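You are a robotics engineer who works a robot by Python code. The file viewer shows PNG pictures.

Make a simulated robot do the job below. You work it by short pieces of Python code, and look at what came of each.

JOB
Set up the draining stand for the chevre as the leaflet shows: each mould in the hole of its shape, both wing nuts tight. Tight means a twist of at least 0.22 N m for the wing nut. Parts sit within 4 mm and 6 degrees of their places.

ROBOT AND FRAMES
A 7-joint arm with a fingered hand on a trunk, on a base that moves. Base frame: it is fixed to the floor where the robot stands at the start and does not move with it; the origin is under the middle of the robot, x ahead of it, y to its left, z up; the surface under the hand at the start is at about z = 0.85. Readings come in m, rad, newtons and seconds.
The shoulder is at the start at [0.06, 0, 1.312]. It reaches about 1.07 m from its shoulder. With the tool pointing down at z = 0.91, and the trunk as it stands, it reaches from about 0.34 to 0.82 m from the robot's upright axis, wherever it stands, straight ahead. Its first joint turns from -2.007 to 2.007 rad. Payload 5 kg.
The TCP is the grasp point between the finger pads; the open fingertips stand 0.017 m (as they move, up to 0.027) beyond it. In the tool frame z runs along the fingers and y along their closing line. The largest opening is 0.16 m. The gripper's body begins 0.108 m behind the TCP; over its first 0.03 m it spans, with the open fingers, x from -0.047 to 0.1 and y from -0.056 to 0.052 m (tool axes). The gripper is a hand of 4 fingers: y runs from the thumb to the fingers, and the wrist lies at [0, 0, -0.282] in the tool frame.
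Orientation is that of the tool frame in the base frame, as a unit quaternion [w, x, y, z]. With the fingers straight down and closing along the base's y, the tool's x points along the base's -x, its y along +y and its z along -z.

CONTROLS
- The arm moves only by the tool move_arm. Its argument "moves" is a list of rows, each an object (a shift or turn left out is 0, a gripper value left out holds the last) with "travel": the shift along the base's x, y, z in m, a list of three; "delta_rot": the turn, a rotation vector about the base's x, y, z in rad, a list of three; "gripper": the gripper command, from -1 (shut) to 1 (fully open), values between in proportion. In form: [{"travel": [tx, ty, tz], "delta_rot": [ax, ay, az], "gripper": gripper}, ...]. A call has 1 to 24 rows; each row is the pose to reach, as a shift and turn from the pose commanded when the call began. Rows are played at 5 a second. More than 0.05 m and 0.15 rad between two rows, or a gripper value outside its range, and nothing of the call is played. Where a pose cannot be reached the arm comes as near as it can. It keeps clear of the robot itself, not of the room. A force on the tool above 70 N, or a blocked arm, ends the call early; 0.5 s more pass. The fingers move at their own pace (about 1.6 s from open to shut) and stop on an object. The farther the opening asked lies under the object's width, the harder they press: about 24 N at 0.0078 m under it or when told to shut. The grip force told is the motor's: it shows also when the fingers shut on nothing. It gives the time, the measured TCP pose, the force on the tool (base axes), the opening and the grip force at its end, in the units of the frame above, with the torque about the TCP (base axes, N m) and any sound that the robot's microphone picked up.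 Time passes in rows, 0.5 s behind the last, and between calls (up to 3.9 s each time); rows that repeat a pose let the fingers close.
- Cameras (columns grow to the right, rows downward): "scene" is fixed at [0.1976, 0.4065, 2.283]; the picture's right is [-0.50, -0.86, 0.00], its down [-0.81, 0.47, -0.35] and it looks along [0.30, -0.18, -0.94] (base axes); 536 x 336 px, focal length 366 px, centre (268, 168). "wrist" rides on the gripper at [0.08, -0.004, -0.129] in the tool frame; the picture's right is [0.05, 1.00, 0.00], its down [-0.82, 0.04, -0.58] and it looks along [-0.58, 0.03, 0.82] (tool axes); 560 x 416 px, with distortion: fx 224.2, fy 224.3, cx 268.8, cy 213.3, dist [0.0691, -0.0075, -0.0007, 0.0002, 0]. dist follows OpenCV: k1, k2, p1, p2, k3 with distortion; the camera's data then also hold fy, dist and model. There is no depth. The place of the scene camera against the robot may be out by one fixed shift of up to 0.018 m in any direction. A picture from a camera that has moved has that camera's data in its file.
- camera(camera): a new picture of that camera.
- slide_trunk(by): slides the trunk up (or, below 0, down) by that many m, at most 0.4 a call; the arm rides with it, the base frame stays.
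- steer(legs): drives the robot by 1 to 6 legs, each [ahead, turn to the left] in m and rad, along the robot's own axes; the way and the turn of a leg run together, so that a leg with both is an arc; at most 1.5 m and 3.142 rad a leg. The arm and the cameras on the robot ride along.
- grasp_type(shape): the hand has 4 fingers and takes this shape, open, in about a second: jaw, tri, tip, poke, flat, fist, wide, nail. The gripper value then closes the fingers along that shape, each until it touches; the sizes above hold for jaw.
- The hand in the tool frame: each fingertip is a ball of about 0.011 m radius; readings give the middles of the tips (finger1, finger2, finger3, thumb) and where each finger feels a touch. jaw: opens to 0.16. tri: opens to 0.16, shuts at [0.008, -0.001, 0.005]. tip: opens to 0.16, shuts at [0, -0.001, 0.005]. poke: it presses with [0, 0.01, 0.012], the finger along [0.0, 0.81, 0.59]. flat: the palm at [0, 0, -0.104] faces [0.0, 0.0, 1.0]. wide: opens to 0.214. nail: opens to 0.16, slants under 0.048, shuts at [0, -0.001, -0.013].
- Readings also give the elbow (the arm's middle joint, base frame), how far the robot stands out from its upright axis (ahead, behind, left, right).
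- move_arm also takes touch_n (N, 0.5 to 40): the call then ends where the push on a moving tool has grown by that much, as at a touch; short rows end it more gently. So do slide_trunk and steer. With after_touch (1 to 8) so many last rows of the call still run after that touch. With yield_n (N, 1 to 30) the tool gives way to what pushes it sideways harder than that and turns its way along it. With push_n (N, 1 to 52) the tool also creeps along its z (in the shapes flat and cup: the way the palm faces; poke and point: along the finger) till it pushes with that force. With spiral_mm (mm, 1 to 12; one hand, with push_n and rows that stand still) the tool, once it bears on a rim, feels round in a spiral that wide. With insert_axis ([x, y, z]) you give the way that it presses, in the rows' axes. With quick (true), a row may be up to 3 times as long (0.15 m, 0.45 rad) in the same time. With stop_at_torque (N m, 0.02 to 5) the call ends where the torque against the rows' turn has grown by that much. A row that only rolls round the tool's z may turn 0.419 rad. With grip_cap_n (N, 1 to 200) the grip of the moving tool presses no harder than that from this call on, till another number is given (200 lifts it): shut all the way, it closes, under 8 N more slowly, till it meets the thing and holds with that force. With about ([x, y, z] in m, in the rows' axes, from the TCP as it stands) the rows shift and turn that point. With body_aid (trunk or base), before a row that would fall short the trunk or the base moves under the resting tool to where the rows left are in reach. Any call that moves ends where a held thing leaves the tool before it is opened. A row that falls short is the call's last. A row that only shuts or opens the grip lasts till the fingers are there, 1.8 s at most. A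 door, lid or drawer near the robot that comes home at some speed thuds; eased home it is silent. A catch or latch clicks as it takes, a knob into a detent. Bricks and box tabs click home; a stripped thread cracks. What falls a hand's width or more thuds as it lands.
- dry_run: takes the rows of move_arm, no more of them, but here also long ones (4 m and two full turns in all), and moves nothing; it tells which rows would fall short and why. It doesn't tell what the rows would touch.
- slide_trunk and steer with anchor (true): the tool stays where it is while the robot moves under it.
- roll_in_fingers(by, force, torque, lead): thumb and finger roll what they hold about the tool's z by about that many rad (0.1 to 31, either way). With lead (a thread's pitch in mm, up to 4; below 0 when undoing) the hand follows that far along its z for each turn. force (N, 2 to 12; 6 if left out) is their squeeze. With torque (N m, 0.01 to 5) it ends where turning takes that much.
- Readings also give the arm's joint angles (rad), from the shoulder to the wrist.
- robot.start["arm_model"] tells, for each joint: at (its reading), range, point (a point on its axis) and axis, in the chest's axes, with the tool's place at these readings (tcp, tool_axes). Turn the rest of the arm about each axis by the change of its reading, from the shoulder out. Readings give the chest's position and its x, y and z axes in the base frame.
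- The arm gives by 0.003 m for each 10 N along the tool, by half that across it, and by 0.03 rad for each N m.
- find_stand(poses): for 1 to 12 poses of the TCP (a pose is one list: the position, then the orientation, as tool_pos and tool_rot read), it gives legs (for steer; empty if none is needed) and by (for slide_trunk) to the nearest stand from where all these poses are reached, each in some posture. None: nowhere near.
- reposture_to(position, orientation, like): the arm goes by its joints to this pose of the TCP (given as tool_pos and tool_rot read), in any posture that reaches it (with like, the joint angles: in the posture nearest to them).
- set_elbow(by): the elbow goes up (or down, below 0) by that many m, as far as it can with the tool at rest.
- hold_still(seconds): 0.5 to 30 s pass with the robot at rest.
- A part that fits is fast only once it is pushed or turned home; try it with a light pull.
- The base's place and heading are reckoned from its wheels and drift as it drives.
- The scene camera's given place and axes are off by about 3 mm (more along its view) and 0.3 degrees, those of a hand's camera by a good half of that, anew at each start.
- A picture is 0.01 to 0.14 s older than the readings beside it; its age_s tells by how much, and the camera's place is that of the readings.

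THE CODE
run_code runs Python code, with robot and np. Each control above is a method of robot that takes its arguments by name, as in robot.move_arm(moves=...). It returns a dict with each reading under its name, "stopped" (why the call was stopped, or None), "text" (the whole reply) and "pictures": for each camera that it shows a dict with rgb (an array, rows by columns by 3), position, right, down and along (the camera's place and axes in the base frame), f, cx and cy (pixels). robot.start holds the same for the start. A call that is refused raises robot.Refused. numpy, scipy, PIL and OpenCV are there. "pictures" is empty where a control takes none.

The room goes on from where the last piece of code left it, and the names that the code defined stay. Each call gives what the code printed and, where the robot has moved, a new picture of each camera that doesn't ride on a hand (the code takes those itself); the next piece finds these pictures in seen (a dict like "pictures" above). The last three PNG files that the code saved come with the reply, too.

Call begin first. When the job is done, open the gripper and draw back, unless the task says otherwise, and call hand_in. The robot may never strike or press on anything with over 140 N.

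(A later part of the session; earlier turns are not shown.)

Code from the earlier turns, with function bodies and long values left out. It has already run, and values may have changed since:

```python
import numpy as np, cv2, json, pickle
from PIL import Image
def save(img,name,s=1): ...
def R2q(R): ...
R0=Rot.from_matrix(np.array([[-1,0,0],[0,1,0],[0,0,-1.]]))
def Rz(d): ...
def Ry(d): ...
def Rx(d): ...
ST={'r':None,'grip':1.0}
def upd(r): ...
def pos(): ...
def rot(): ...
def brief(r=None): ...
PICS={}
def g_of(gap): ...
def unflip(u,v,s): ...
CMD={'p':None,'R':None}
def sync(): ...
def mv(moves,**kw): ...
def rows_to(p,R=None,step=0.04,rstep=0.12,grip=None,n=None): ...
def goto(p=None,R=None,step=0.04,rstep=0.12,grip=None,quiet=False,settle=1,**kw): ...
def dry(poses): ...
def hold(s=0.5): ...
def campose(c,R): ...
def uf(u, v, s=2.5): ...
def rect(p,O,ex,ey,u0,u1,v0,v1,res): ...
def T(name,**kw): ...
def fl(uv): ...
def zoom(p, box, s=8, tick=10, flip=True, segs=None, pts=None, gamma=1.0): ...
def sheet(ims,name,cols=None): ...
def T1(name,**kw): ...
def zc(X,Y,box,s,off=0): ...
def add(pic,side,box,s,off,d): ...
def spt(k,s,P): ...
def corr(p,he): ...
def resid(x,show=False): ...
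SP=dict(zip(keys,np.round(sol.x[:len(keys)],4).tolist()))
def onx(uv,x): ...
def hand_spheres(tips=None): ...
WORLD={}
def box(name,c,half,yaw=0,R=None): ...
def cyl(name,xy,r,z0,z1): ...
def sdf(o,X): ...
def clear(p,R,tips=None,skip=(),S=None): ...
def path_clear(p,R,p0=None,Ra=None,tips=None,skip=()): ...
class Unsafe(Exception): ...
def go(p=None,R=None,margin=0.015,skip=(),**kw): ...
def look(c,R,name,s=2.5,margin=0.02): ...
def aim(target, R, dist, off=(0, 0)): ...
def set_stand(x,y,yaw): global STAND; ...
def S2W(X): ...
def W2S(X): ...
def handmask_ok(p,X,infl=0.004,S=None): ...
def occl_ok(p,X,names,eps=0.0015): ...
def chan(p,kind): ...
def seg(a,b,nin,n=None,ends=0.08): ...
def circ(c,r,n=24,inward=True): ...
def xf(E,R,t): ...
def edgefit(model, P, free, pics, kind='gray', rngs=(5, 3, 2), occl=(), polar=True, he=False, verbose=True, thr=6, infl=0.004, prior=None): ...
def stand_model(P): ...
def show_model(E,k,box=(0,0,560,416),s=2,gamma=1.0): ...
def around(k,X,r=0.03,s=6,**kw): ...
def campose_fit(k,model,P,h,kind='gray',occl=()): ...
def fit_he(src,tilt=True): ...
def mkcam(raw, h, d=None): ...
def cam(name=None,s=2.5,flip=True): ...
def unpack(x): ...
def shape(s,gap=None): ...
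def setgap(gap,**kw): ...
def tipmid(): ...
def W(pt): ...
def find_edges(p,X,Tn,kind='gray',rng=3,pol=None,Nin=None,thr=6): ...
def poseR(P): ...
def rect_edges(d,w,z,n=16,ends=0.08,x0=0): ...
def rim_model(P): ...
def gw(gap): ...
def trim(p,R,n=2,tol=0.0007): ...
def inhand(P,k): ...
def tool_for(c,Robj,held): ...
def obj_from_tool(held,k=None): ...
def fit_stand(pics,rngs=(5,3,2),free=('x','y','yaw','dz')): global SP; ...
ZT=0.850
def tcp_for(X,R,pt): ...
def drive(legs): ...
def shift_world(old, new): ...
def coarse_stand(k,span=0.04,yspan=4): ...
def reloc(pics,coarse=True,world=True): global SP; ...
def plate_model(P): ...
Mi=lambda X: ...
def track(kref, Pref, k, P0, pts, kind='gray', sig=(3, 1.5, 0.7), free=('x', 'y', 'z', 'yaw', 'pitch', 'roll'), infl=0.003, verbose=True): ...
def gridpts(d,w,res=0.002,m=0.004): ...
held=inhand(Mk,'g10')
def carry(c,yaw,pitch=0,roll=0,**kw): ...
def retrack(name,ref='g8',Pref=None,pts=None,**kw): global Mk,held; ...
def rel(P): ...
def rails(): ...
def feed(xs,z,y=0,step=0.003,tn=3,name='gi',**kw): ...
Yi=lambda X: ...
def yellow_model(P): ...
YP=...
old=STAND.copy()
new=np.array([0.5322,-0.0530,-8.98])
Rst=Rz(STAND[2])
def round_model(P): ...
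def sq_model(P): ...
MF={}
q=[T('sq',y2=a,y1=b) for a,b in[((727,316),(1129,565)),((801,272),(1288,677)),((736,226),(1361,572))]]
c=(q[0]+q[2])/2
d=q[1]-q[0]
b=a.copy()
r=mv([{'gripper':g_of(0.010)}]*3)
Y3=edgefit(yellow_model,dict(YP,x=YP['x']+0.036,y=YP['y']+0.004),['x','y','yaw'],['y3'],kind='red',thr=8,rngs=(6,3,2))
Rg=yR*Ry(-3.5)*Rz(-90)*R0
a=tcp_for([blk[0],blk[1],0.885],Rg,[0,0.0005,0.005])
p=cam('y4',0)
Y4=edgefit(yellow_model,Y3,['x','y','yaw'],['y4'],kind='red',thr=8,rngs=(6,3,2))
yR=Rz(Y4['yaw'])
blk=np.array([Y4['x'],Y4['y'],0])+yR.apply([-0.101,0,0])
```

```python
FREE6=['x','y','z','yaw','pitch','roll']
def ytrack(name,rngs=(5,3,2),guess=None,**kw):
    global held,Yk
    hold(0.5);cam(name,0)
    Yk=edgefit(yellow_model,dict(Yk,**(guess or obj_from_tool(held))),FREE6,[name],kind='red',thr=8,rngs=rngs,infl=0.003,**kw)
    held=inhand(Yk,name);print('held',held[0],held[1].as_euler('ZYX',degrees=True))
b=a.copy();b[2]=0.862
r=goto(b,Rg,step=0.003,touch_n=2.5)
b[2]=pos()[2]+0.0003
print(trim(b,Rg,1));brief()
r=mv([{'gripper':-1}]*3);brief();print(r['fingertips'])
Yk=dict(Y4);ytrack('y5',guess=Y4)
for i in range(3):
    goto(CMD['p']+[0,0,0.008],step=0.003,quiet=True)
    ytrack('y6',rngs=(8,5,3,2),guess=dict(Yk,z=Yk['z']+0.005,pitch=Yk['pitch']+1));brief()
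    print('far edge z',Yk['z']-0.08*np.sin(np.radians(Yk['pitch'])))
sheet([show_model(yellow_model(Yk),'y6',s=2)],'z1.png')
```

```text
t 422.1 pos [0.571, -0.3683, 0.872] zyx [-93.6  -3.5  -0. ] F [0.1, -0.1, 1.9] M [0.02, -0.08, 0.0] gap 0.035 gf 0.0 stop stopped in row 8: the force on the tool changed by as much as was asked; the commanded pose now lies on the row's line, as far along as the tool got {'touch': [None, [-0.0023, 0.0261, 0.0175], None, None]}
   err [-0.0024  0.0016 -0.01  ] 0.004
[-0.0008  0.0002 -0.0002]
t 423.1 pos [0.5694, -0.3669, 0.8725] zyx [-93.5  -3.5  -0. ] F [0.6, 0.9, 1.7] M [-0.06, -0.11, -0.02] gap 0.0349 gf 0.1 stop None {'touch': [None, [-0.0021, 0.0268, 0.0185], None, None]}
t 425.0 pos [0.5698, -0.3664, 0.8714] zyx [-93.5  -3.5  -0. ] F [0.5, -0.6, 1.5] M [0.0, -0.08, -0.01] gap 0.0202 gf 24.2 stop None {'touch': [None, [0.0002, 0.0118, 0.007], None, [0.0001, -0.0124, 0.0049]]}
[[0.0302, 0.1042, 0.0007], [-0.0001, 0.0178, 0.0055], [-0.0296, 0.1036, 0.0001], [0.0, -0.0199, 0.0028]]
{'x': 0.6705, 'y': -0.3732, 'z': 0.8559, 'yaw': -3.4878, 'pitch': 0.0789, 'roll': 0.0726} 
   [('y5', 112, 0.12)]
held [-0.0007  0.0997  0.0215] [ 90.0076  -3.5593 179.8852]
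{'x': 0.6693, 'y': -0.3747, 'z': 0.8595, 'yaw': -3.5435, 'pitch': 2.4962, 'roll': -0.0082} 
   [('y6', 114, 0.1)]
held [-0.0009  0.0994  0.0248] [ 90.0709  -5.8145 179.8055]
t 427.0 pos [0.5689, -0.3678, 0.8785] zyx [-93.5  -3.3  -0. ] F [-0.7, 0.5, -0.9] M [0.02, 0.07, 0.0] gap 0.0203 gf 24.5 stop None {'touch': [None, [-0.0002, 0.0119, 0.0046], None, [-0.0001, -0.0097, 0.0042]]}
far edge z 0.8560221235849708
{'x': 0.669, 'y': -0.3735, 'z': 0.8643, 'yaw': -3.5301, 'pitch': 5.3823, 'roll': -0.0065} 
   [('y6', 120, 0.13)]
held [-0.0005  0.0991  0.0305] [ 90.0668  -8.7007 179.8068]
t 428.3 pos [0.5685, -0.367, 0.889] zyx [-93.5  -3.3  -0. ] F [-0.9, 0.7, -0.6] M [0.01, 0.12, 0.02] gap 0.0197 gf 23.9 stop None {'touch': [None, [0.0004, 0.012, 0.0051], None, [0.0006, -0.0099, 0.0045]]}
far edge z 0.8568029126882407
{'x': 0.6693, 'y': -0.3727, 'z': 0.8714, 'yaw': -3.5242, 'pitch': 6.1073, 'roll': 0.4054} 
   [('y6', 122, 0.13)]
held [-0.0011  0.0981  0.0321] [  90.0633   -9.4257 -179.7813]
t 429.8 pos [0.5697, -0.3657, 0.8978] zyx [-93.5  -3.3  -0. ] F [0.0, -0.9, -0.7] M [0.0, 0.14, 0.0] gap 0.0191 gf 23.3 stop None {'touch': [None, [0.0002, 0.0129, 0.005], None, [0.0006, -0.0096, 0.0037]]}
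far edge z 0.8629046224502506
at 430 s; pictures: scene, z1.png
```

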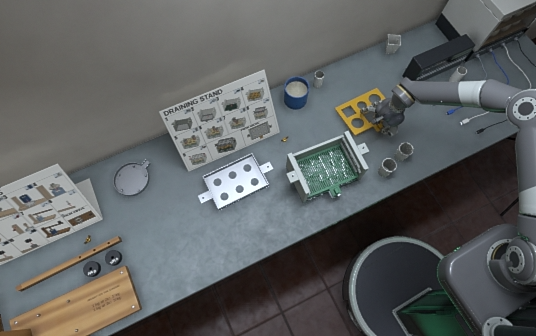

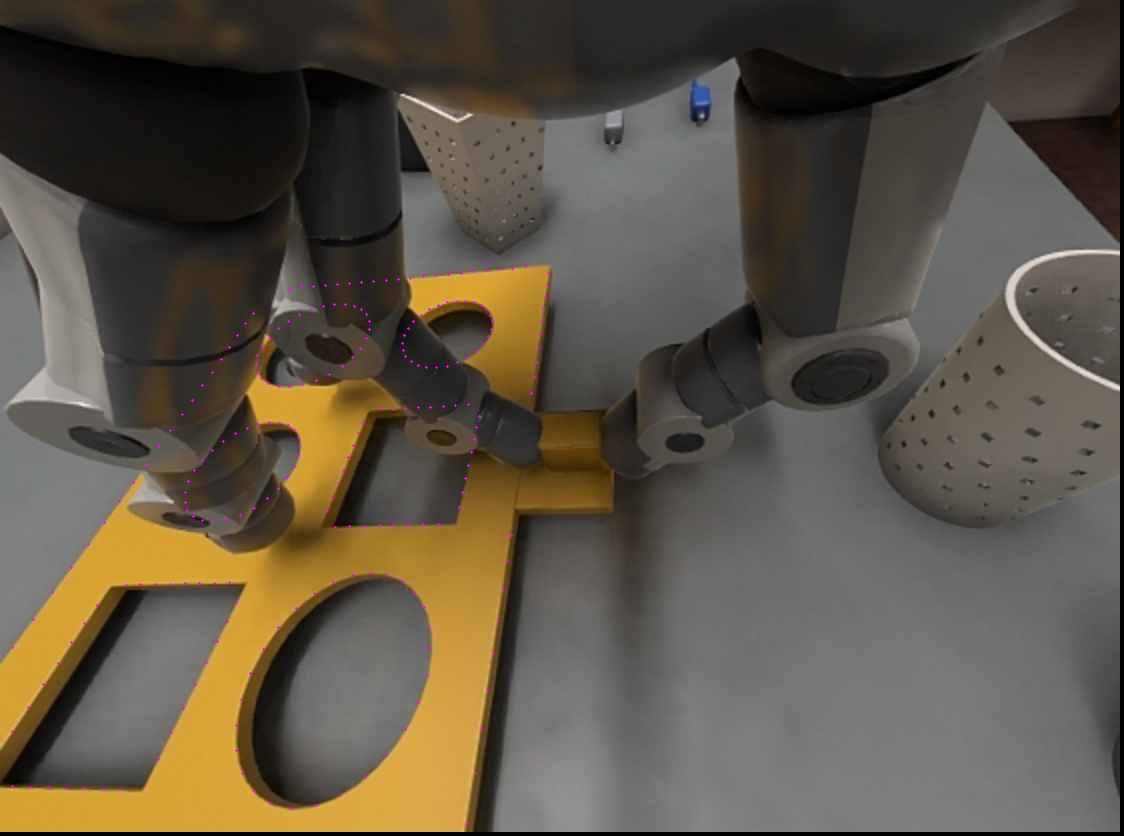

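```python
carry([0.675,-0.373,0.90],Yk['yaw'],step=0.008,quiet=True)
hold(2);ytrack('y7')
carry([0.675,-0.373,1.035],Yk['yaw'],step=0.015,quiet=True)
ytrack('y7')
wps=[tool_for(S2W([x,y,z]),Rst,held) for x,y,z in[(-0.05,-0.12,1.035),(-0.19,0,1.035),(-0.19,0,0.96),(-0.005,0,0.96)]]
dry(wps)
print(path_clear(*wps[0]),path_clear(*wps[1],*wps[0]),path_clear(*wps[2],*wps[1]),path_clear(*wps[3],*wps[2]))
```

```text
{'x': 0.6747, 'y': -0.3731, 'z': 0.8995, 'yaw': -3.4931, 'pitch': 0.3305, 'roll': -0.0007} 
   [('y7', 121, 0.13)]
held [-0.0006  0.0986  0.032 ] [  90.0563   -9.5035 -179.7165]
{'x': 0.6751, 'y': -0.3738, 'z': 1.0343, 'yaw': -3.4281, 'pitch': -0.4729, 'roll': 0.0302} 
   [('y7', 115, 0.13)]
held [-0.0008  0.0987  0.0299] [  89.9946   -8.6998 -179.6757]
every row is in reach
fingertips at the last pose, as now bent (base frame): [[0.524, -0.021, 0.984], [0.446, -0.039, 0.972], [0.517, -0.081, 0.986], [0.408, -0.033, 0.969]]
(0.0414, 'studR', np.float64(0.73)) (0.0584, 'standR', np.float64(0.17)) (0.087, 'math', np.float64(1.0)) (0.0312, 'math', np.float64(1.0))
at 436 s; pictures: scene
```

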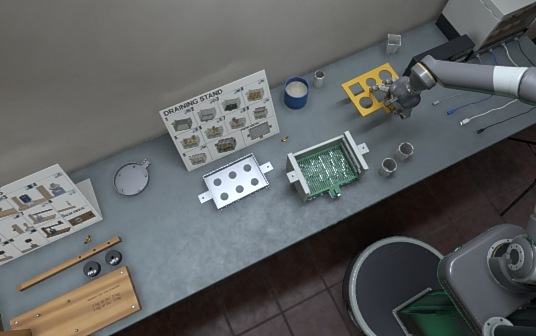

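```python
carry(S2W([-0.05,-0.12,1.035]),STAND[2],step=0.015,quiet=True,settle=0)
carry(S2W([-0.19,0,1.035]),STAND[2],step=0.015,quiet=True)
carry(S2W([-0.185,0,0.9595]),STAND[2],step=0.012,quiet=True)
ytrack('y8');rel(Yk)
p,R=tool_for(S2W([-0.172,0,0.9594]),Rst,held);go(p,R,step=0.008);trim(p,R)
ytrack('y8');rel(Yk);brief();print(ST['r']['joint angles'])
```

```text
{'x': 0.3485, 'y': -0.0242, 'z': 0.961, 'yaw': -8.7662, 'pitch': -1.0066, 'roll': 0.1373} 
   [('y8', 118, 0.11)]
held [-0.0001  0.0984  0.0291] [  89.9535   -7.6523 -179.3837]
in stand frame [-0.1859 -0.0003  0.961 ] yaw 0.21 pitch -1.01 roll 0.14
t 447.6 pos [0.262, -0.0111, 0.9758] zyx [-99.3  -7.   -1.7] F [0.1, 0.1, -2.0] M [0.05, 0.13, 0.02] gap 0.0186 gf 24.2 stop None {'touch': [None, [0.0008, 0.0126, 0.0043], None, [0.0, -0.0111, 0.0057]]}
{'x': 0.3627, 'y': -0.0266, 'z': 0.9598, 'yaw': -8.6508, 'pitch': -0.312, 'roll': 0.1284} 
   [('y8', 118, 0.12)]
held [-0.0005  0.0985  0.029 ] [  89.9986   -7.6158 -179.4127]
in stand frame [-0.1716 -0.0004  0.9598] yaw 0.33 pitch -0.31 roll 0.13
t 450.4 pos [0.2624, -0.0107, 0.9749] zyx [-98.7  -7.8  -1.7] F [0.2, -0.1, -1.5] M [0.03, 0.13, 0.0] gap 0.0186 gf 23.4 stop None {'touch': [None, [-0.0002, 0.0125, 0.006], None, [-0.0001, -0.0112, 0.0044]]}
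[-0.18, 0.651, 0.62, 2.344, -1.442, 0.559, 1.88]
at 450 s; pictures: scene
```

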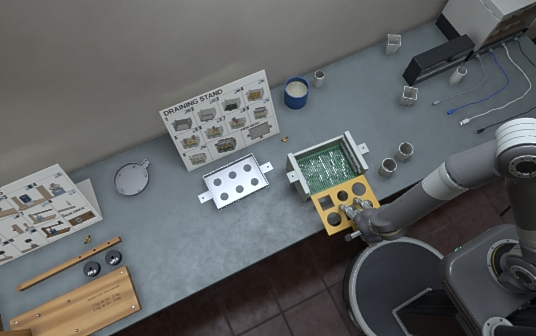

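```python
def yfeed(xs,z,y=0,step=0.003,tn=3):
    p,R=tool_for(S2W([xs,y,z]),Rst,held)
    r=goto(p,R,step=step,touch_n=tn,quiet=True)
    ytrack('yi',verbose=False,occl=('standL','standR'));brief();rel(Yk);return r
for xs,st in((-0.15,0.003),(-0.12,0.003),(-0.08,0.004),(-0.04,0.004),(-0.012,0.004)):
    r=yfeed(xs,0.9592,step=st,tn=3.5)
    if r['stopped']: break
save(PICS['yi']['rgb'][::-1,::-1],'z1.png',2)
```

```text
held [-0.0006  0.0985  0.0283] [  89.9451   -7.6439 -179.4159]
t 452.9 pos [0.2849, -0.0125, 0.9744] zyx [-98.8  -7.8  -1.7] F [-0.4, 0.4, -1.4] M [0.0, 0.09, -0.03] gap 0.0186 gf 24.5 stop None {'touch': [None, [0.0003, 0.0129, 0.0049], None, [-0.0001, -0.0113, 0.0041]]}
in stand frame [-0.1492  0.0011  0.9599] yaw 0.31 pitch -0.28 roll 0.12
held [-0.0013  0.0986  0.0293] [  90.1427   -7.6236 -179.6033]
t 456.0 pos [0.3144, -0.0164, 0.9749] zyx [-98.8  -7.8  -1.7] F [-0.3, 0.2, -1.3] M [0.02, 0.13, -0.03] gap 0.0186 gf 23.8 stop None {'touch': [None, [0.0003, 0.0124, 0.0051], None, [0.0005, -0.0109, 0.0043]]}
in stand frame [-0.1191  0.0012  0.9595] yaw 0.11 pitch -0.3 roll -0.04
held [-0.0008  0.0984  0.0297] [  89.9946   -7.9043 -179.4681]
t 459.2 pos [0.3531, -0.0239, 0.9758] zyx [-98.8  -7.6  -1.6] F [0.8, -0.4, -1.8] M [-0.02, 0.12, 0.01] gap 0.0186 gf 24.4 stop None {'touch': [None, [0.0, 0.0123, 0.0048], None, [0.0003, -0.0112, 0.005]]}
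in stand frame [-0.0799  0.0003  0.9597] yaw 0.25 pitch 0.14 roll 0.07
held [-0.0011  0.0979  0.0293] [  89.9968   -7.7442 -179.5259]
t 462.3 pos [0.3953, -0.0297, 0.9753] zyx [-98.8  -7.8  -1.7] F [-0.6, -0.2, -2.2] M [0.04, 0.15, 0.0] gap 0.0186 gf 23.6 stop None {'touch': [None, [-0.0001, 0.0117, 0.0057], None, [-0.0007, -0.0107, 0.0058]]}
in stand frame [-0.0378  0.0009  0.9598] yaw 0.26 pitch -0.18 roll 0.02
held [-0.001   0.0985  0.0292] [  90.066    -7.7315 -179.4941]
t 464.9 pos [0.4221, -0.0346, 0.9745] zyx [-98.8  -7.8  -1.7] F [-0.2, 0.3, -1.6] M [0.01, 0.12, 0.0] gap 0.0186 gf 23.8 stop None {'touch': [None, [-0.0007, 0.0123, 0.0049], None, [-0.0004, -0.011, 0.0047]]}
in stand frame [-0.01    0.0003  0.9592] yaw 0.19 pitch -0.19 roll 0.06
at 465 s; pictures: scene, z1.png
```

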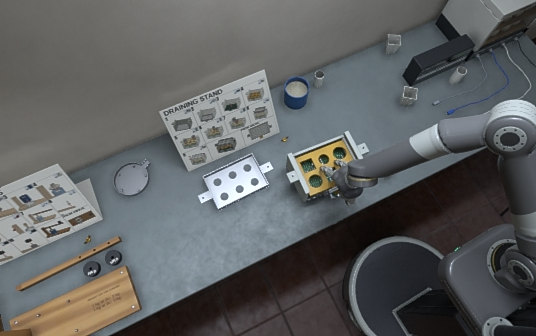

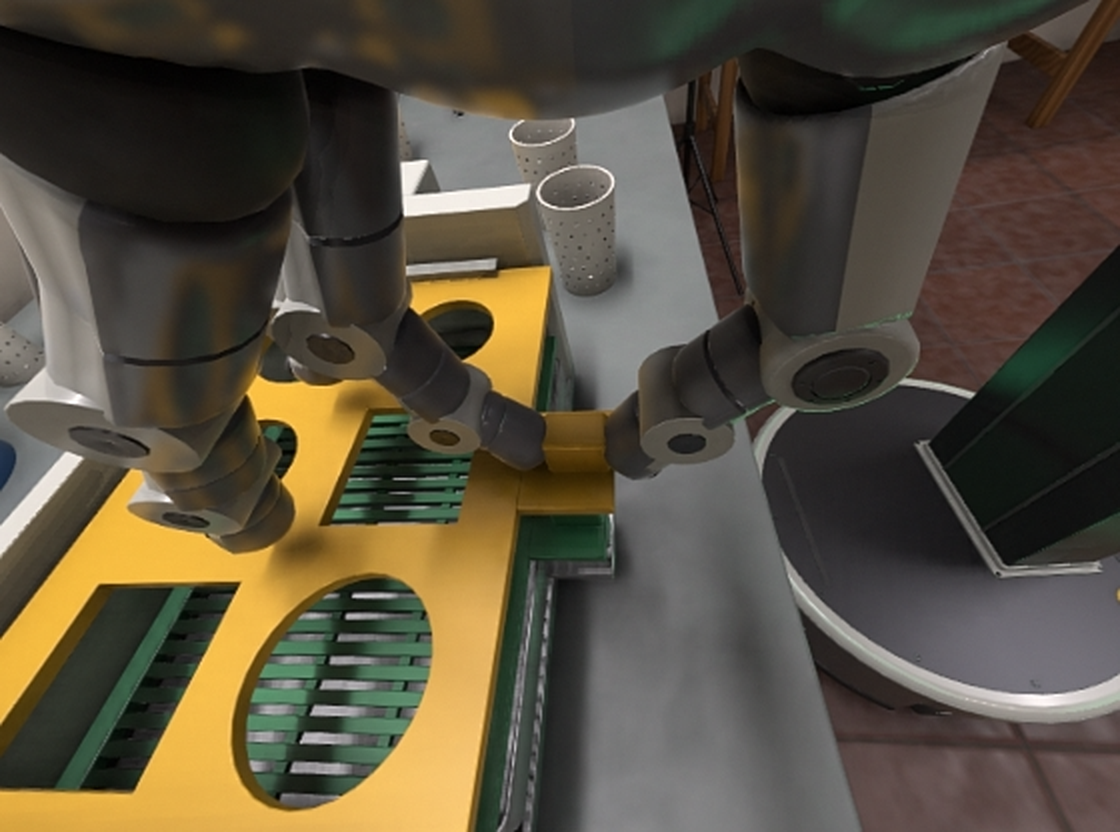

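```python
r=yfeed(0.002,0.9588,step=0.0012,tn=3.5)
setgap(0.036);brief()
go(CMD['p']+Rst.apply([-0.005,0,0.11]),quiet=True,margin=0.002,step=0.015)
box('yellow',S2W([-0.004,0,0.9565]),[0.08,0.111,0.0025],STAND[2]);box('yellowh',S2W([-0.1,0,0.965]),[0.017,0.02,0.011],STAND[2])
shape('wide');mv([{'gripper':1}]*2)
R=Rz(-9)*Ry(10)*R0
look(aim(S2W([-0.01,0,0.97]),R,0.27,(0,-0.06)),R,'s11',2.5,margin=0.03)
Ps=fit_stand(['s11'])
c=S2W([-0.0045,0,0.9585])
def yellow_in(k,Ps,free=('x','y','z','yaw')):
    G=Rz(Ps['yaw']);c=G.apply([-0.0045,0,0.9585])+[Ps['x'],Ps['y'],0]
    Y=edgefit(yellow_model,dict(YP,x=c[0],y=c[1],z=c[2],yaw=Ps['yaw']),list(free),[k],kind='yellow',thr=15,occl=('standL','standR','standrailL','standrailR')+tuple(n for n in WORLD if n.startswith('in_')))
    print('holder in stand',G.inv().apply([Y['x']-Ps['x'],Y['y']-Ps['y'],Y['z']]),Y['yaw']-Ps['yaw']);return Y
Yf=yellow_in('s11',Ps)
```

```text
t 467.4 pos [0.4285, -0.0355, 0.9743] zyx [-98.8  -7.6  -1.6] F [-1.4, -0.8, -0.9] M [-0.01, 0.12, -0.02] gap 0.0192 gf 23.6 stop stopped in row 10: the force on the tool changed by as much as was asked; the commanded pose now lies on the row's line, as far along as the tool got {'touch': [None, [-0.0001, 0.0113, 0.004], None, [-0.0001, -0.0106, 0.0057]]}
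   err [ 0.0055 -0.001   0.0001] 0.003
held [-0.001   0.0986  0.0292] [  90.2719   -7.5557 -179.6843]
t 467.9 pos [0.4285, -0.0355, 0.9743] zyx [-98.8  -7.6  -1.6] F [-0.8, -1.4, -2.3] M [0.07, 0.14, 0.0] gap 0.0192 gf 23.7 stop None {'touch': [None, [0.0005, 0.0106, 0.0043], None, [0.0002, -0.0109, 0.0046]]}
in stand frame [-0.0036  0.0004  0.9587] yaw -0.02 pitch -0.21 roll -0.11
t 469.4 pos [0.4286, -0.0354, 0.9742] zyx [-98.8  -7.6  -1.6] F [0.1, -0.4, -0.7] M [0.01, 0.01, -0.01] gap 0.037 gf 0.1 stop None {}
{'x': 0.5325, 'y': -0.0532, 'yaw': -8.9097, 'dz': -0.0001} 
   [('s11', 200, 0.08)]
{'x': 0.5289, 'y': -0.0517, 'z': 0.9566, 'yaw': -8.8959} 
   [('s11', 220, 0.28)]
holder in stand [-0.0038  0.001   0.9566] 0.01379517032768618
at 477 s; pictures: scene, s11.png
```

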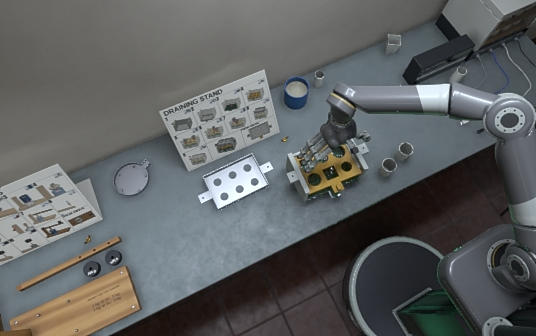

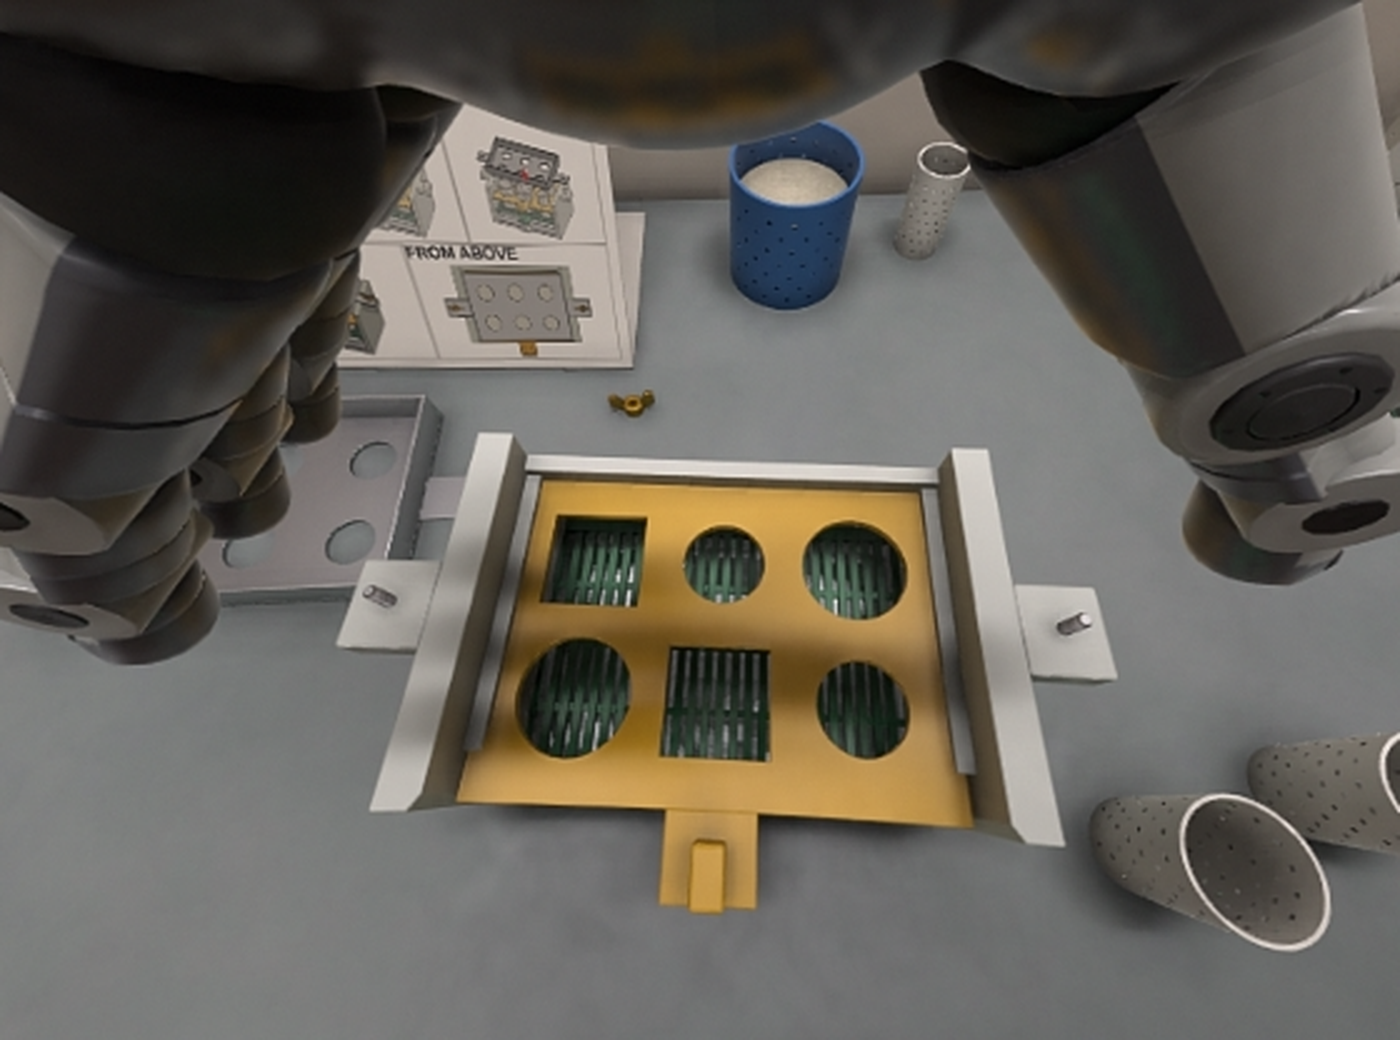

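```python
_hs=hand_spheres
def hand_spheres(tips=None):
    tips=np.array(ST['r']['fingertips'] if tips is None else tips)
    S=_hs(tips)
    ex_=[np.r_[t+[0,0,0.007],0.006] for t in tips[:3]]+[np.r_[tips[3]+[0,-0.001,0],0.013],np.r_[tips[3]+[0,-0.001,0.009],0.006]]
    return np.vstack([S,ex_])
def tips_for(gap,creep=False):
    sp=[0.092,0.004] if creep else [0.125,-0.015]
    return np.array([[0.03,*sp],[0,gap/2+0.0105,0.006],[-0.03,*sp],[0,-gap/2-0.013,0.004]])
HX0,HY0=-0.0042,0.0008
HOLE=dict(bigFL=(-1,1),bigBR=(1,-1),slimBM=(1,0),slimFR=(-1,-1),sqBL=(1,1),sqFM=(-1,0))
def hole(n,z=0): i,j=HOLE[n];return S2W([HX0+i*0.034,HY0+j*0.068,z])
def put_model(n):
    c=hole(n)
    if n.startswith('sq'): box('in_'+n,[c[0],c[1],0.95],[0.028,0.028,0.04],STAND[2])
    else: cyl('in_'+n,c[:2],0.028 if n.startswith('big') else 0.0225,0.91,0.990)
GRIPD=0.008  # tip centres this far under the rim
def plan(n,width,yaws):
    out=[]
    for yw in yaws:
        R=Rz(STAND[2]+yw)*R0
        for dz in np.arange(0,0.04,0.001):
            p=tcp_for(hole(n,0.990+dz-GRIPD),R,[0,0,0.005])
            cl=[clear(p,R,tips=tips_for(g,c)) for g,c in((width,True),(width+0.008,False))]
            m=min(min(c.values()) for c in cl)
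            if m>0.003: break
        out.append((yw,round(dz,3)))
    print(n,out)
for n in HOLE:
    plan(n,0.044 if 'slim' in n else 0.055,(-180,-90,0,90) if 'sq' in n else range(-165,181,15));put_model(n)
for n in HOLE: del WORLD['in_'+n]
```

```text
bigFL [(-165, np.float64(0.027)), (-150, np.float64(0.026)), (-135, np.float64(0.02)), (-120, np.float64(0.0)), (-105, np.float64(0.0)), (-90, np.float64(0.012)), (-75, np.float64(0.025)), (-60, np.float64(0.018)), (-45, np.float64(0.035)), (-30, np.float64(0.025)), (-15, np.float64(0.026)), (0, np.float64(0.035)), (15, np.float64(0.026)), (30, np.float64(0.023)), (45, np.float64(0.014)), (60, np.float64(0.0)), (75, np.float64(0.0)), (90, np.float64(0.0)), (105, np.float64(0.009)), (120, np.float64(0.009)), (135, np.float64(0.02)), (150, np.float64(0.026)), (165, np.float64(0.027)), (180, np.float64(0.027))]
bigBR [(-165, np.float64(0.025)), (-150, np.float64(0.021)), (-135, np.float64(0.011)), (-120, np.float64(0.013)), (-105, np.float64(0.004)), (-90, np.float64(0.005)), (-75, np.float64(0.004)), (-60, np.float64(0.0)), (-45, np.float64(0.018)), (-30, np.float64(0.024)), (-15, np.float64(0.026)), (0, np.float64(0.027)), (15, np.float64(0.026)), (30, np.float64(0.024)), (45, np.float64(0.018)), (60, np.float64(0.003)), (75, np.float64(0.005)), (90, np.float64(0.006)), (105, np.float64(0.025)), (120, np.float64(0.019)), (135, np.float64(0.037)), (150, np.float64(0.025)), (165, np.float64(0.025)), (180, np.float64(0.036))]
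slimBM [(-165, np.float64(0.023)), (-150, np.float64(0.022)), (-135, np.float64(0.003)), (-120, np.float64(0.0)), (-105, np.float64(0.0)), (-90, np.float64(0.0)), (-75, np.float64(0.0)), (-60, np.float64(0.0)), (-45, np.float64(0.003)), (-30, np.float64(0.019)), (-15, np.float64(0.025)), (0, np.float64(0.026)), (15, np.float64(0.025)), (30, np.float64(0.024)), (45, np.float64(0.023)), (60, np.float64(0.024)), (75, np.float64(0.024)), (90, np.float64(0.004)), (105, np.float64(0.003)), (120, np.float64(0.0)), (135, np.float64(0.005)), (150, np.float64(0.022)), (165, np.float64(0.023)), (180, np.float64(0.025))]
slimFR [(-165, np.float64(0.025)), (-150, np.float64(0.025)), (-135, np.float64(0.036)), (-120, np.float64(0.022)), (-105, np.float64(0.025)), (-90, np.float64(0.025)), (-75, np.float64(0.024)), (-60, np.float64(0.024)), (-45, np.float64(0.019)), (-30, np.float64(0.024)), (-15, np.float64(0.024)), (0, np.float64(0.025)), (15, np.float64(0.024)), (30, np.float64(0.021)), (45, np.float64(0.009)), (60, np.float64(0.019)), (75, np.float64(0.025)), (90, np.float64(0.026)), (105, np.float64(0.025)), (120, np.float64(0.019)), (135, np.float64(0.005)), (150, np.float64(0.016)), (165, np.float64(0.02)), (180, np.float64(0.036))]
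sqBL [(-180, np.float64(0.027)), (-90, np.float64(0.026)), (0, np.float64(0.034)), (90, np.float64(0.026))]
sqFM [(-180, np.float64(0.026)), (-90, np.float64(0.025)), (0, np.float64(0.026)), (90, np.float64(0.026))]
at 477 s; pictures: none, as the robot has not moved
```

```python
def fit_mould(k,P,free=('x','y'),rngs=(6,3,2),**kw):
    return edgefit(sq_model if 'a' in P else round_model,P,list(free),[k] if isinstance(k,str) else k,kind='ridge',rngs=rngs,**kw)
def approach_mould(n,yaw,gap,Rg=None,hi=1.06):
    P=MF[n];Rg=Rz(yaw)*R0 if Rg is None else Rg
    go([P['x'],P['y'],hi],Rg,quiet=True)
    if ST['r']['shape']!='tip': shape('tip')
    setgap(gap)
    a=tcp_for([P['x'],P['y'],0.9305+0.035],Rg,[0,0,0.005]);go(a,Rg,quiet=True,step=0.025);trim(a,Rg,1)
    cam('mA',0);P=fit_mould('mA',dict(P,z=0.9305),('x','y')+(('yaw',) if 'a' in P else ()));MF[n]=P
    print(ST['r']['joint angles'])
    sheet([show_model((sq_model if 'a' in P else round_model)(P),'mA',s=2)],'z1.png')
    return Rg
go([0.45,-0.2,1.13],Rz(30)*R0,quiet=True)
Rg=approach_mould('bigA',STAND[2]+75,0.075)
```

```text
{'x': 0.4074, 'y': -0.2734} 
   [('mA', 35, 0.03)]
[0.829, 1.009, 0.988, 2.061, -1.496, 0.988, -2.101]
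at 487 s; pictures: scene, z1.png
```

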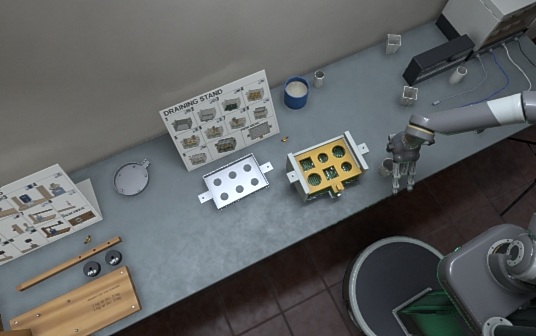

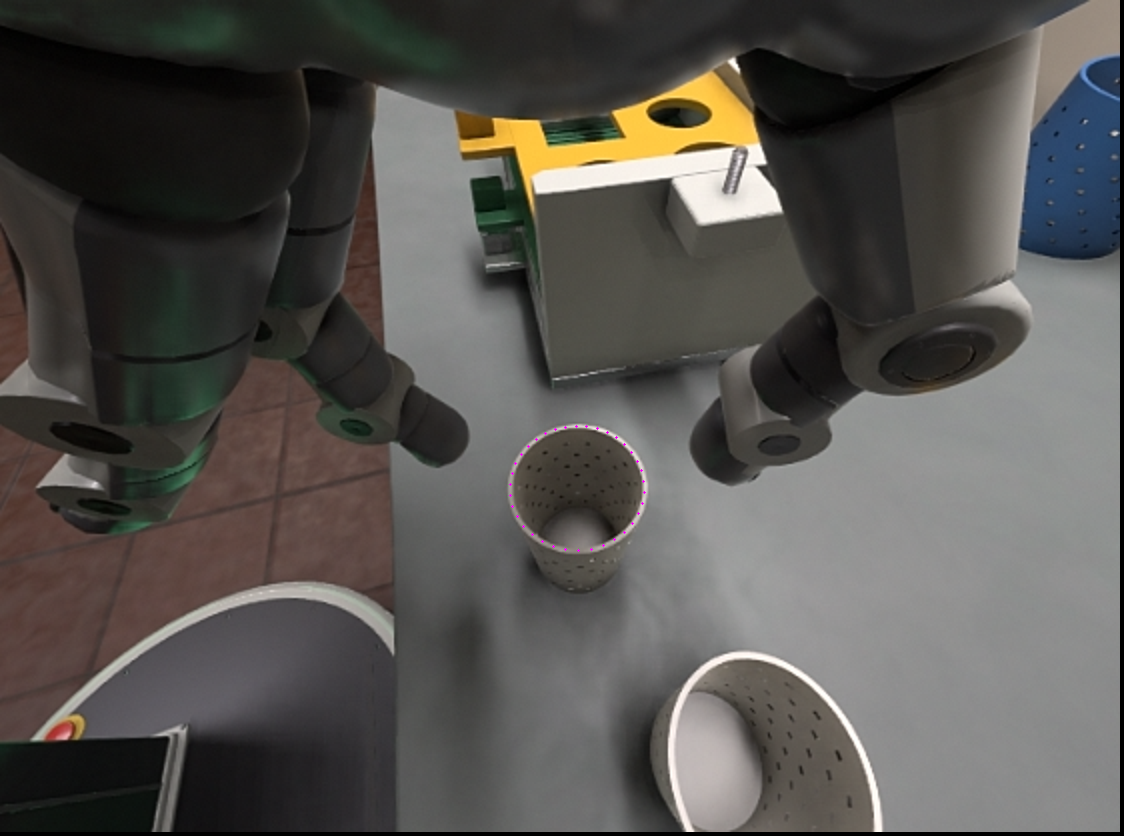

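```python
def grab_mould(n,Rg,depth=GRIPD,cap=10):
    global held,Mo
    P=MF[n];mod=sq_model if 'a' in P else round_model
    a=tcp_for([P['x'],P['y'],0.9305-depth],Rg,[0,0,0.005])
    go(a,Rg,step=0.008,margin=0.003,skip=('m_'+n,),quiet=True);trim(a,Rg,1)
    r=mv([{'gripper':-1}]*3,grip_cap_n=cap);brief();print(r['fingertips'])
    cam('mB',0);Mo=fit_mould('mB',dict(P,z=0.9305,pitch=0,roll=0,yaw=P.get('yaw',0)),('x','y','z')+(('yaw',) if 'a' in P else ()),infl=0.001)
    held=inhand(Mo,'mB');print('held',held[0])
    WORLD.pop('m_'+n,None)
    goto(CMD['p']+[0,0,0.025],step=0.006,quiet=True);hold();brief();cam('mC',0)
    a_,b_=[PICS[k]['rgb'][::-1,::-1][140:340,190:390] for k in('mB','mC')]
    save(np.hstack([a_,b_,np.dstack([a_.mean(2),b_.mean(2),b_.mean(2)]).astype(np.uint8)]),'z1.png',2.8)
grab_mould('bigA',Rg)
```

```text
t 491.1 pos [0.4085, -0.2733, 0.927] zyx [65.8 -0.2 -0.1] F [-0.8, 0.8, -0.8] M [0.0, 0.01, 0.02] gap 0.0505 gf 10.0 stop None {'touch': [None, [0.0004, 0.0278, 0.0065], None, [0.0002, -0.0282, 0.0031]]}
[[0.0295, 0.1101, -0.0034], [0.0001, 0.0349, 0.0061], [-0.0296, 0.1105, -0.0046], [-0.0002, -0.0377, 0.0041]]
{'x': 0.4093, 'y': -0.2736, 'z': 0.9311} 
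   [('mB', 33, 0.03)]
held [-0.0001 -0.0008 -0.0041]
t 493.2 pos [0.4075, -0.2739, 0.9509] zyx [66.   0.1  0.2] F [-0.3, 0.3, -1.0] M [0.01, 0.0, -0.01] gap 0.0505 gf 10.3 stop None {'touch': [None, [0.0, 0.0268, 0.0062], None, [0.0008, -0.0282, 0.0022]]}
at 493 s; pictures: scene, z1.png
```

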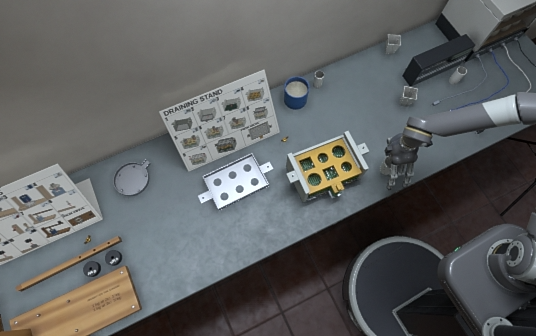

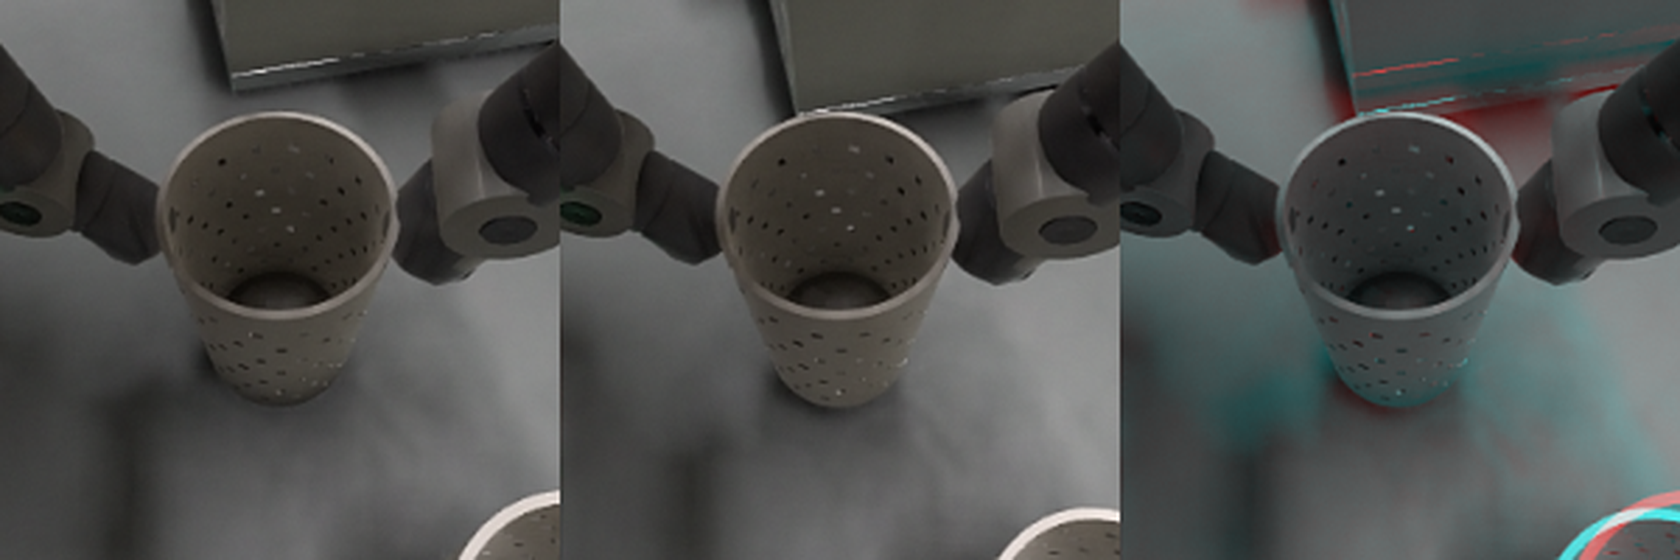

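```python
def mould_pose(n,z,R,d=(0,0)):
    c=hole(n,z)+[d[0],d[1],0];return c-R.apply(held[0])
def mould_spheres(r):
    return np.array([np.r_[held[0]+held[1].apply([0,0,-dz]),r] for dz in np.arange(0,0.07,0.01)])
def over_hole(n,R,r=0.03):
    go([CMD['p'][0],CMD['p'][1],1.11],quiet=True,step=0.025,margin=0.003)
    p=mould_pose(n,1.11,R);go(p,R,quiet=True,step=0.025,rstep=0.08)
    p=mould_pose(n,1.075 if 'sq' in n else 1.06,R);go(p,R,quiet=True,step=0.015);trim(p,R);brief()
    return check_hole(n,r)
def check_hole(n,r=0.03):
    cam('mD',0);p=PICS['mD']
    c=S2W([HX0,HY0,0.9585]);Y0=dict(YP,x=c[0],y=c[1],z=0.9585,yaw=STAND[2])
    Sm=mould_spheres(r);E=yellow_model(Y0);ok=handmask_ok(p,E[:,:3],0.003,S=Sm)
    Y=edgefit(lambda P:yellow_model(P)[ok],Y0,['x','y','yaw'],['mD'],kind='red',thr=8,rngs=(4,2),occl=('standL','standR','standrailL','standrailR')+tuple(k for k in WORLD if k.startswith('in_')))
    i,j=HOLE[n];hc=Rz(Y['yaw']).apply([i*0.034,j*0.068,0])+[Y['x'],Y['y'],0]
    o=obj_from_tool(held);top=np.array([o['x'],o['y'],o['z']]);bot=top+poseR(o).apply([0,0,-0.08])
    print('hole seen - model',(hc-hole(n))[:2],' hole seen - mould bottom',(hc-bot)[:2],'obj',{k:round(v,4) for k,v in o.items()},'holder yaw',round(Y['yaw'],2))
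    Em=(sq_model if 'a' in Mo else round_model)(dict(Mo,**o))
    sheet([show_model(np.vstack([yellow_model(Y)[ok],Em]),'mD',s=4,box=(130,110,450,380))],'z1.png')
    return (hc-hole(n))[:2]
d=over_hole('bigFL',Rg)
```

```text
t 501.9 pos [0.5041, 0.0213, 1.0553] zyx [66.  -0.2 -0. ] F [0.0, -0.7, -0.5] M [0.0, 0.01, -0.01] gap 0.0505 gf 9.7 stop None {'touch': [None, [0.0002, 0.0268, 0.0052], None, [0.0001, -0.0283, 0.0038]]}
{'x': 0.5274, 'y': -0.0525, 'yaw': -9.0008} 
   [('mD', 119, 0.13)]
hole seen - model [-0.0008 -0.0009]  hole seen - mould bottom [-0.0004 -0.0012] obj {'x': np.float64(0.5049), 'y': np.float64(0.021), 'z': np.float64(1.0594), 'yaw': np.float64(0.1925), 'pitch': np.float64(0.0625), 'roll': np.float64(0.096)} holder yaw -9.0
at 502 s; pictures: scene, z1.png
```

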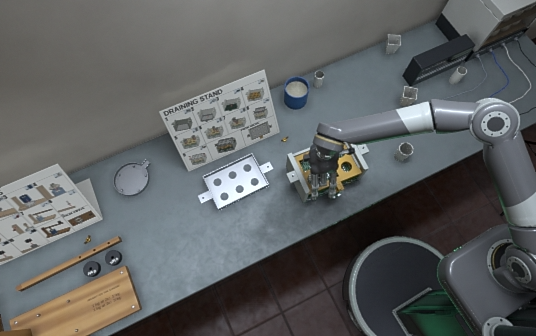

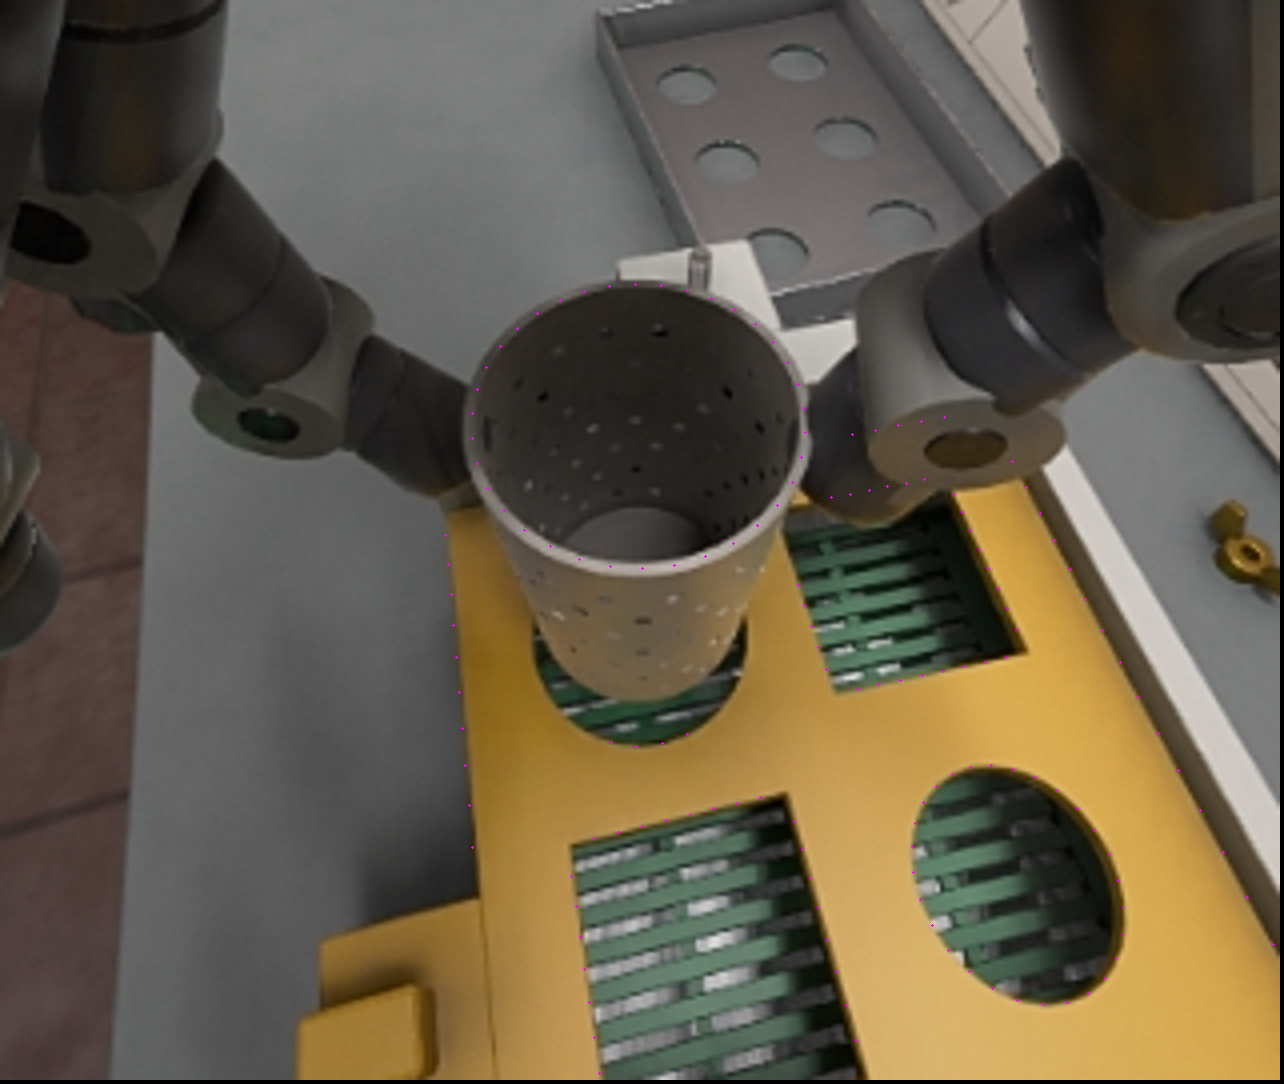

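```python
def lower_mould(n,R,d,zrel=0.987,gap=None,margin=0.0):
    p=mould_pose(n,max(1.005,zrel+0.004),R,d);print('clear',path_clear(p,R))
    r=goto(p,R,step=0.005,touch_n=3,quiet=True)
    if not r['stopped']:
        trim(p,R,1)
        p=mould_pose(n,zrel,R,d);print('clear',path_clear(p,R))
        r=goto(p,R,step=0.002,touch_n=2.5,quiet=True)
    brief();print('rim z',obj_from_tool(held)['z'],ST['r']['fingertips'])
    cam('mE',2)
    return r
def release(n,gap):
    r=mv([{'gripper':g_of(gap)}]*3);brief();print(r['text'].splitlines()[-1])
    put_model(n);cam('mF',0)
    go(CMD['p']+[0,0,0.09],quiet=True,step=0.015,margin=-0.002,skip=('in_'+n,));hold();cam('mG',2)
r=lower_mould('bigFL',Rg,d*0.7)
```

```text
clear (0.0228, 'yellow', np.float64(1.0))
clear (0.0048, 'yellow', np.float64(1.0))
t 508.2 pos [0.5045, 0.0211, 0.9854] zyx [65.9 -0.2 -0.1] F [0.5, -0.5, 1.9] M [-0.03, -0.04, 0.02] gap 0.0506 gf 9.8 stop stopped in row 10: the force on the tool changed by as much as was asked; the commanded pose now lies on the row's line, as far along as the tool got {'touch': [None, [-0.0001, 0.0266, 0.0055], None, [0.0002, -0.0277, 0.003]]}
t 508.2 pos [0.5045, 0.0211, 0.9854] zyx [65.9 -0.2 -0.1] F [0.5, -0.5, 1.9] M [-0.03, -0.04, 0.02] gap 0.0506 gf 9.8 stop stopped in row 10: the force on the tool changed by as much as was asked; the commanded pose now lies on the row's line, as far along as the tool got {'touch': [None, [-0.0001, 0.0266, 0.0055], None, [0.0002, -0.0277, 0.003]]}
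rim z 0.9895306111227523 [[0.0302, 0.0942, 0.0042], [0.0001, 0.0349, 0.0061], [-0.0299, 0.0954, 0.0038], [-0.0002, -0.0377, 0.0041]]
at 508 s; pictures: scene, mE.png
```

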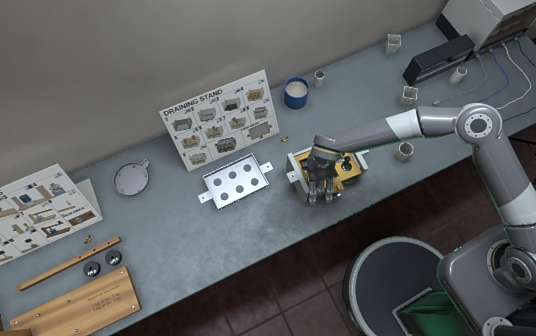

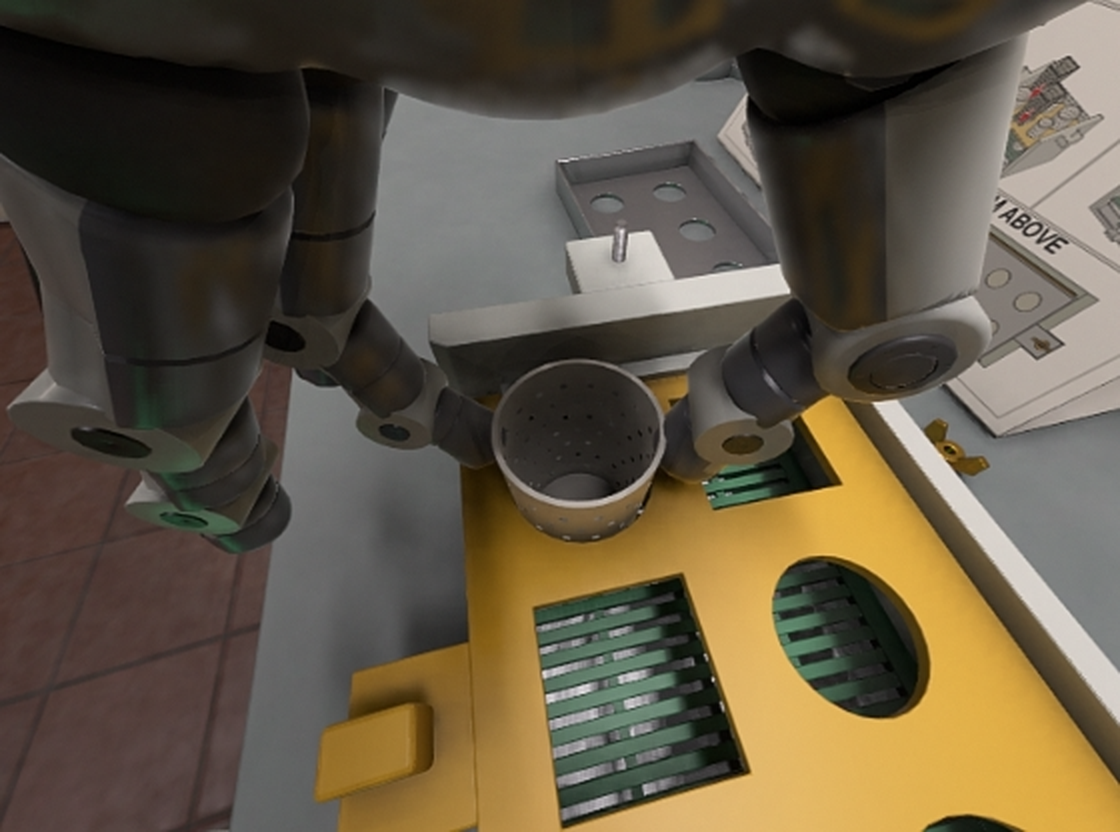

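```python
release('bigFL',0.066)
go([0.48,-0.1,1.10],quiet=True)
Rg=approach_mould('bigB',STAND[2]+62,0.075,hi=1.10)
grab_mould('bigB',Rg,depth=0.006)
Image.open('z1.png').save('z2.png')
d=over_hole('bigBR',Rg)
```

```text
t 510.1 pos [0.5045, 0.0211, 0.9853] zyx [65.9 -0.2 -0.1] F [-1.2, -0.1, 0.4] M [0.01, 0.02, 0.01] gap 0.0657 gf 0.1 stop None {}
chest axes: [[0.9988, -0.0492, -0.0001], [0.0492, 0.9988, -0.0001], [0.0001, 0.0001, 1.0]]
{'x': 0.426, 'y': -0.3736} 
   [('mA', 34, 0.04)]
[0.963, 1.021, 0.949, 1.948, -1.428, 1.0, -2.164]
t 523.4 pos [0.4257, -0.3749, 0.9297] zyx [53.1 -0.1  0.1] F [-0.5, -0.6, 0.4] M [-0.01, 0.03, 0.0] gap 0.0499 gf 10.3 stop None {'touch': [None, [0.0004, 0.0263, 0.0061], None, [-0.0007, -0.0269, 0.0037]]}
[[0.0294, 0.11, -0.0037], [0.0, 0.0353, 0.0054], [-0.03, 0.1106, -0.0035], [-0.0005, -0.0373, 0.0051]]
{'x': 0.4272, 'y': -0.3735, 'z': 0.9301} 
   [('mB', 26, 0.03)]
held [-0.002  -0.0003 -0.0004]
t 525.3 pos [0.4258, -0.3731, 0.9565] zyx [53.1 -0.1  0.1] F [0.1, 0.2, -0.6] M [0.01, 0.0, -0.02] gap 0.0499 gf 10.3 stop None {'touch': [None, [0.0007, 0.0269, 0.0065], None, [-0.0011, -0.0266, 0.0027]]}
t 533.4 pos [0.5491, -0.1237, 1.059] zyx [53.  -0.1  0.1] F [0.1, 0.4, -0.7] M [-0.01, 0.01, 0.01] gap 0.0499 gf 9.7 stop None {'touch': [None, [0.0011, 0.0266, 0.0048], None, [-0.0019, -0.027, 0.0021]]}
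{'x': 0.5281, 'y': -0.0523, 'yaw': -9.0036} 
   [('mD', 87, 0.28)]
hole seen - model [-0.0001 -0.0007]  hole seen - mould bottom [ 0.0005 -0.0025] obj {'x': np.float64(0.5506), 'y': np.float64(-0.1223), 'z': np.float64(1.0594), 'yaw': np.float64(-0.1025), 'pitch': np.float64(0.0), 'roll': np.float64(0.0001)} holder yaw -9.0
at 533 s; pictures: scene, mG.png, z2.png, z1.png
```

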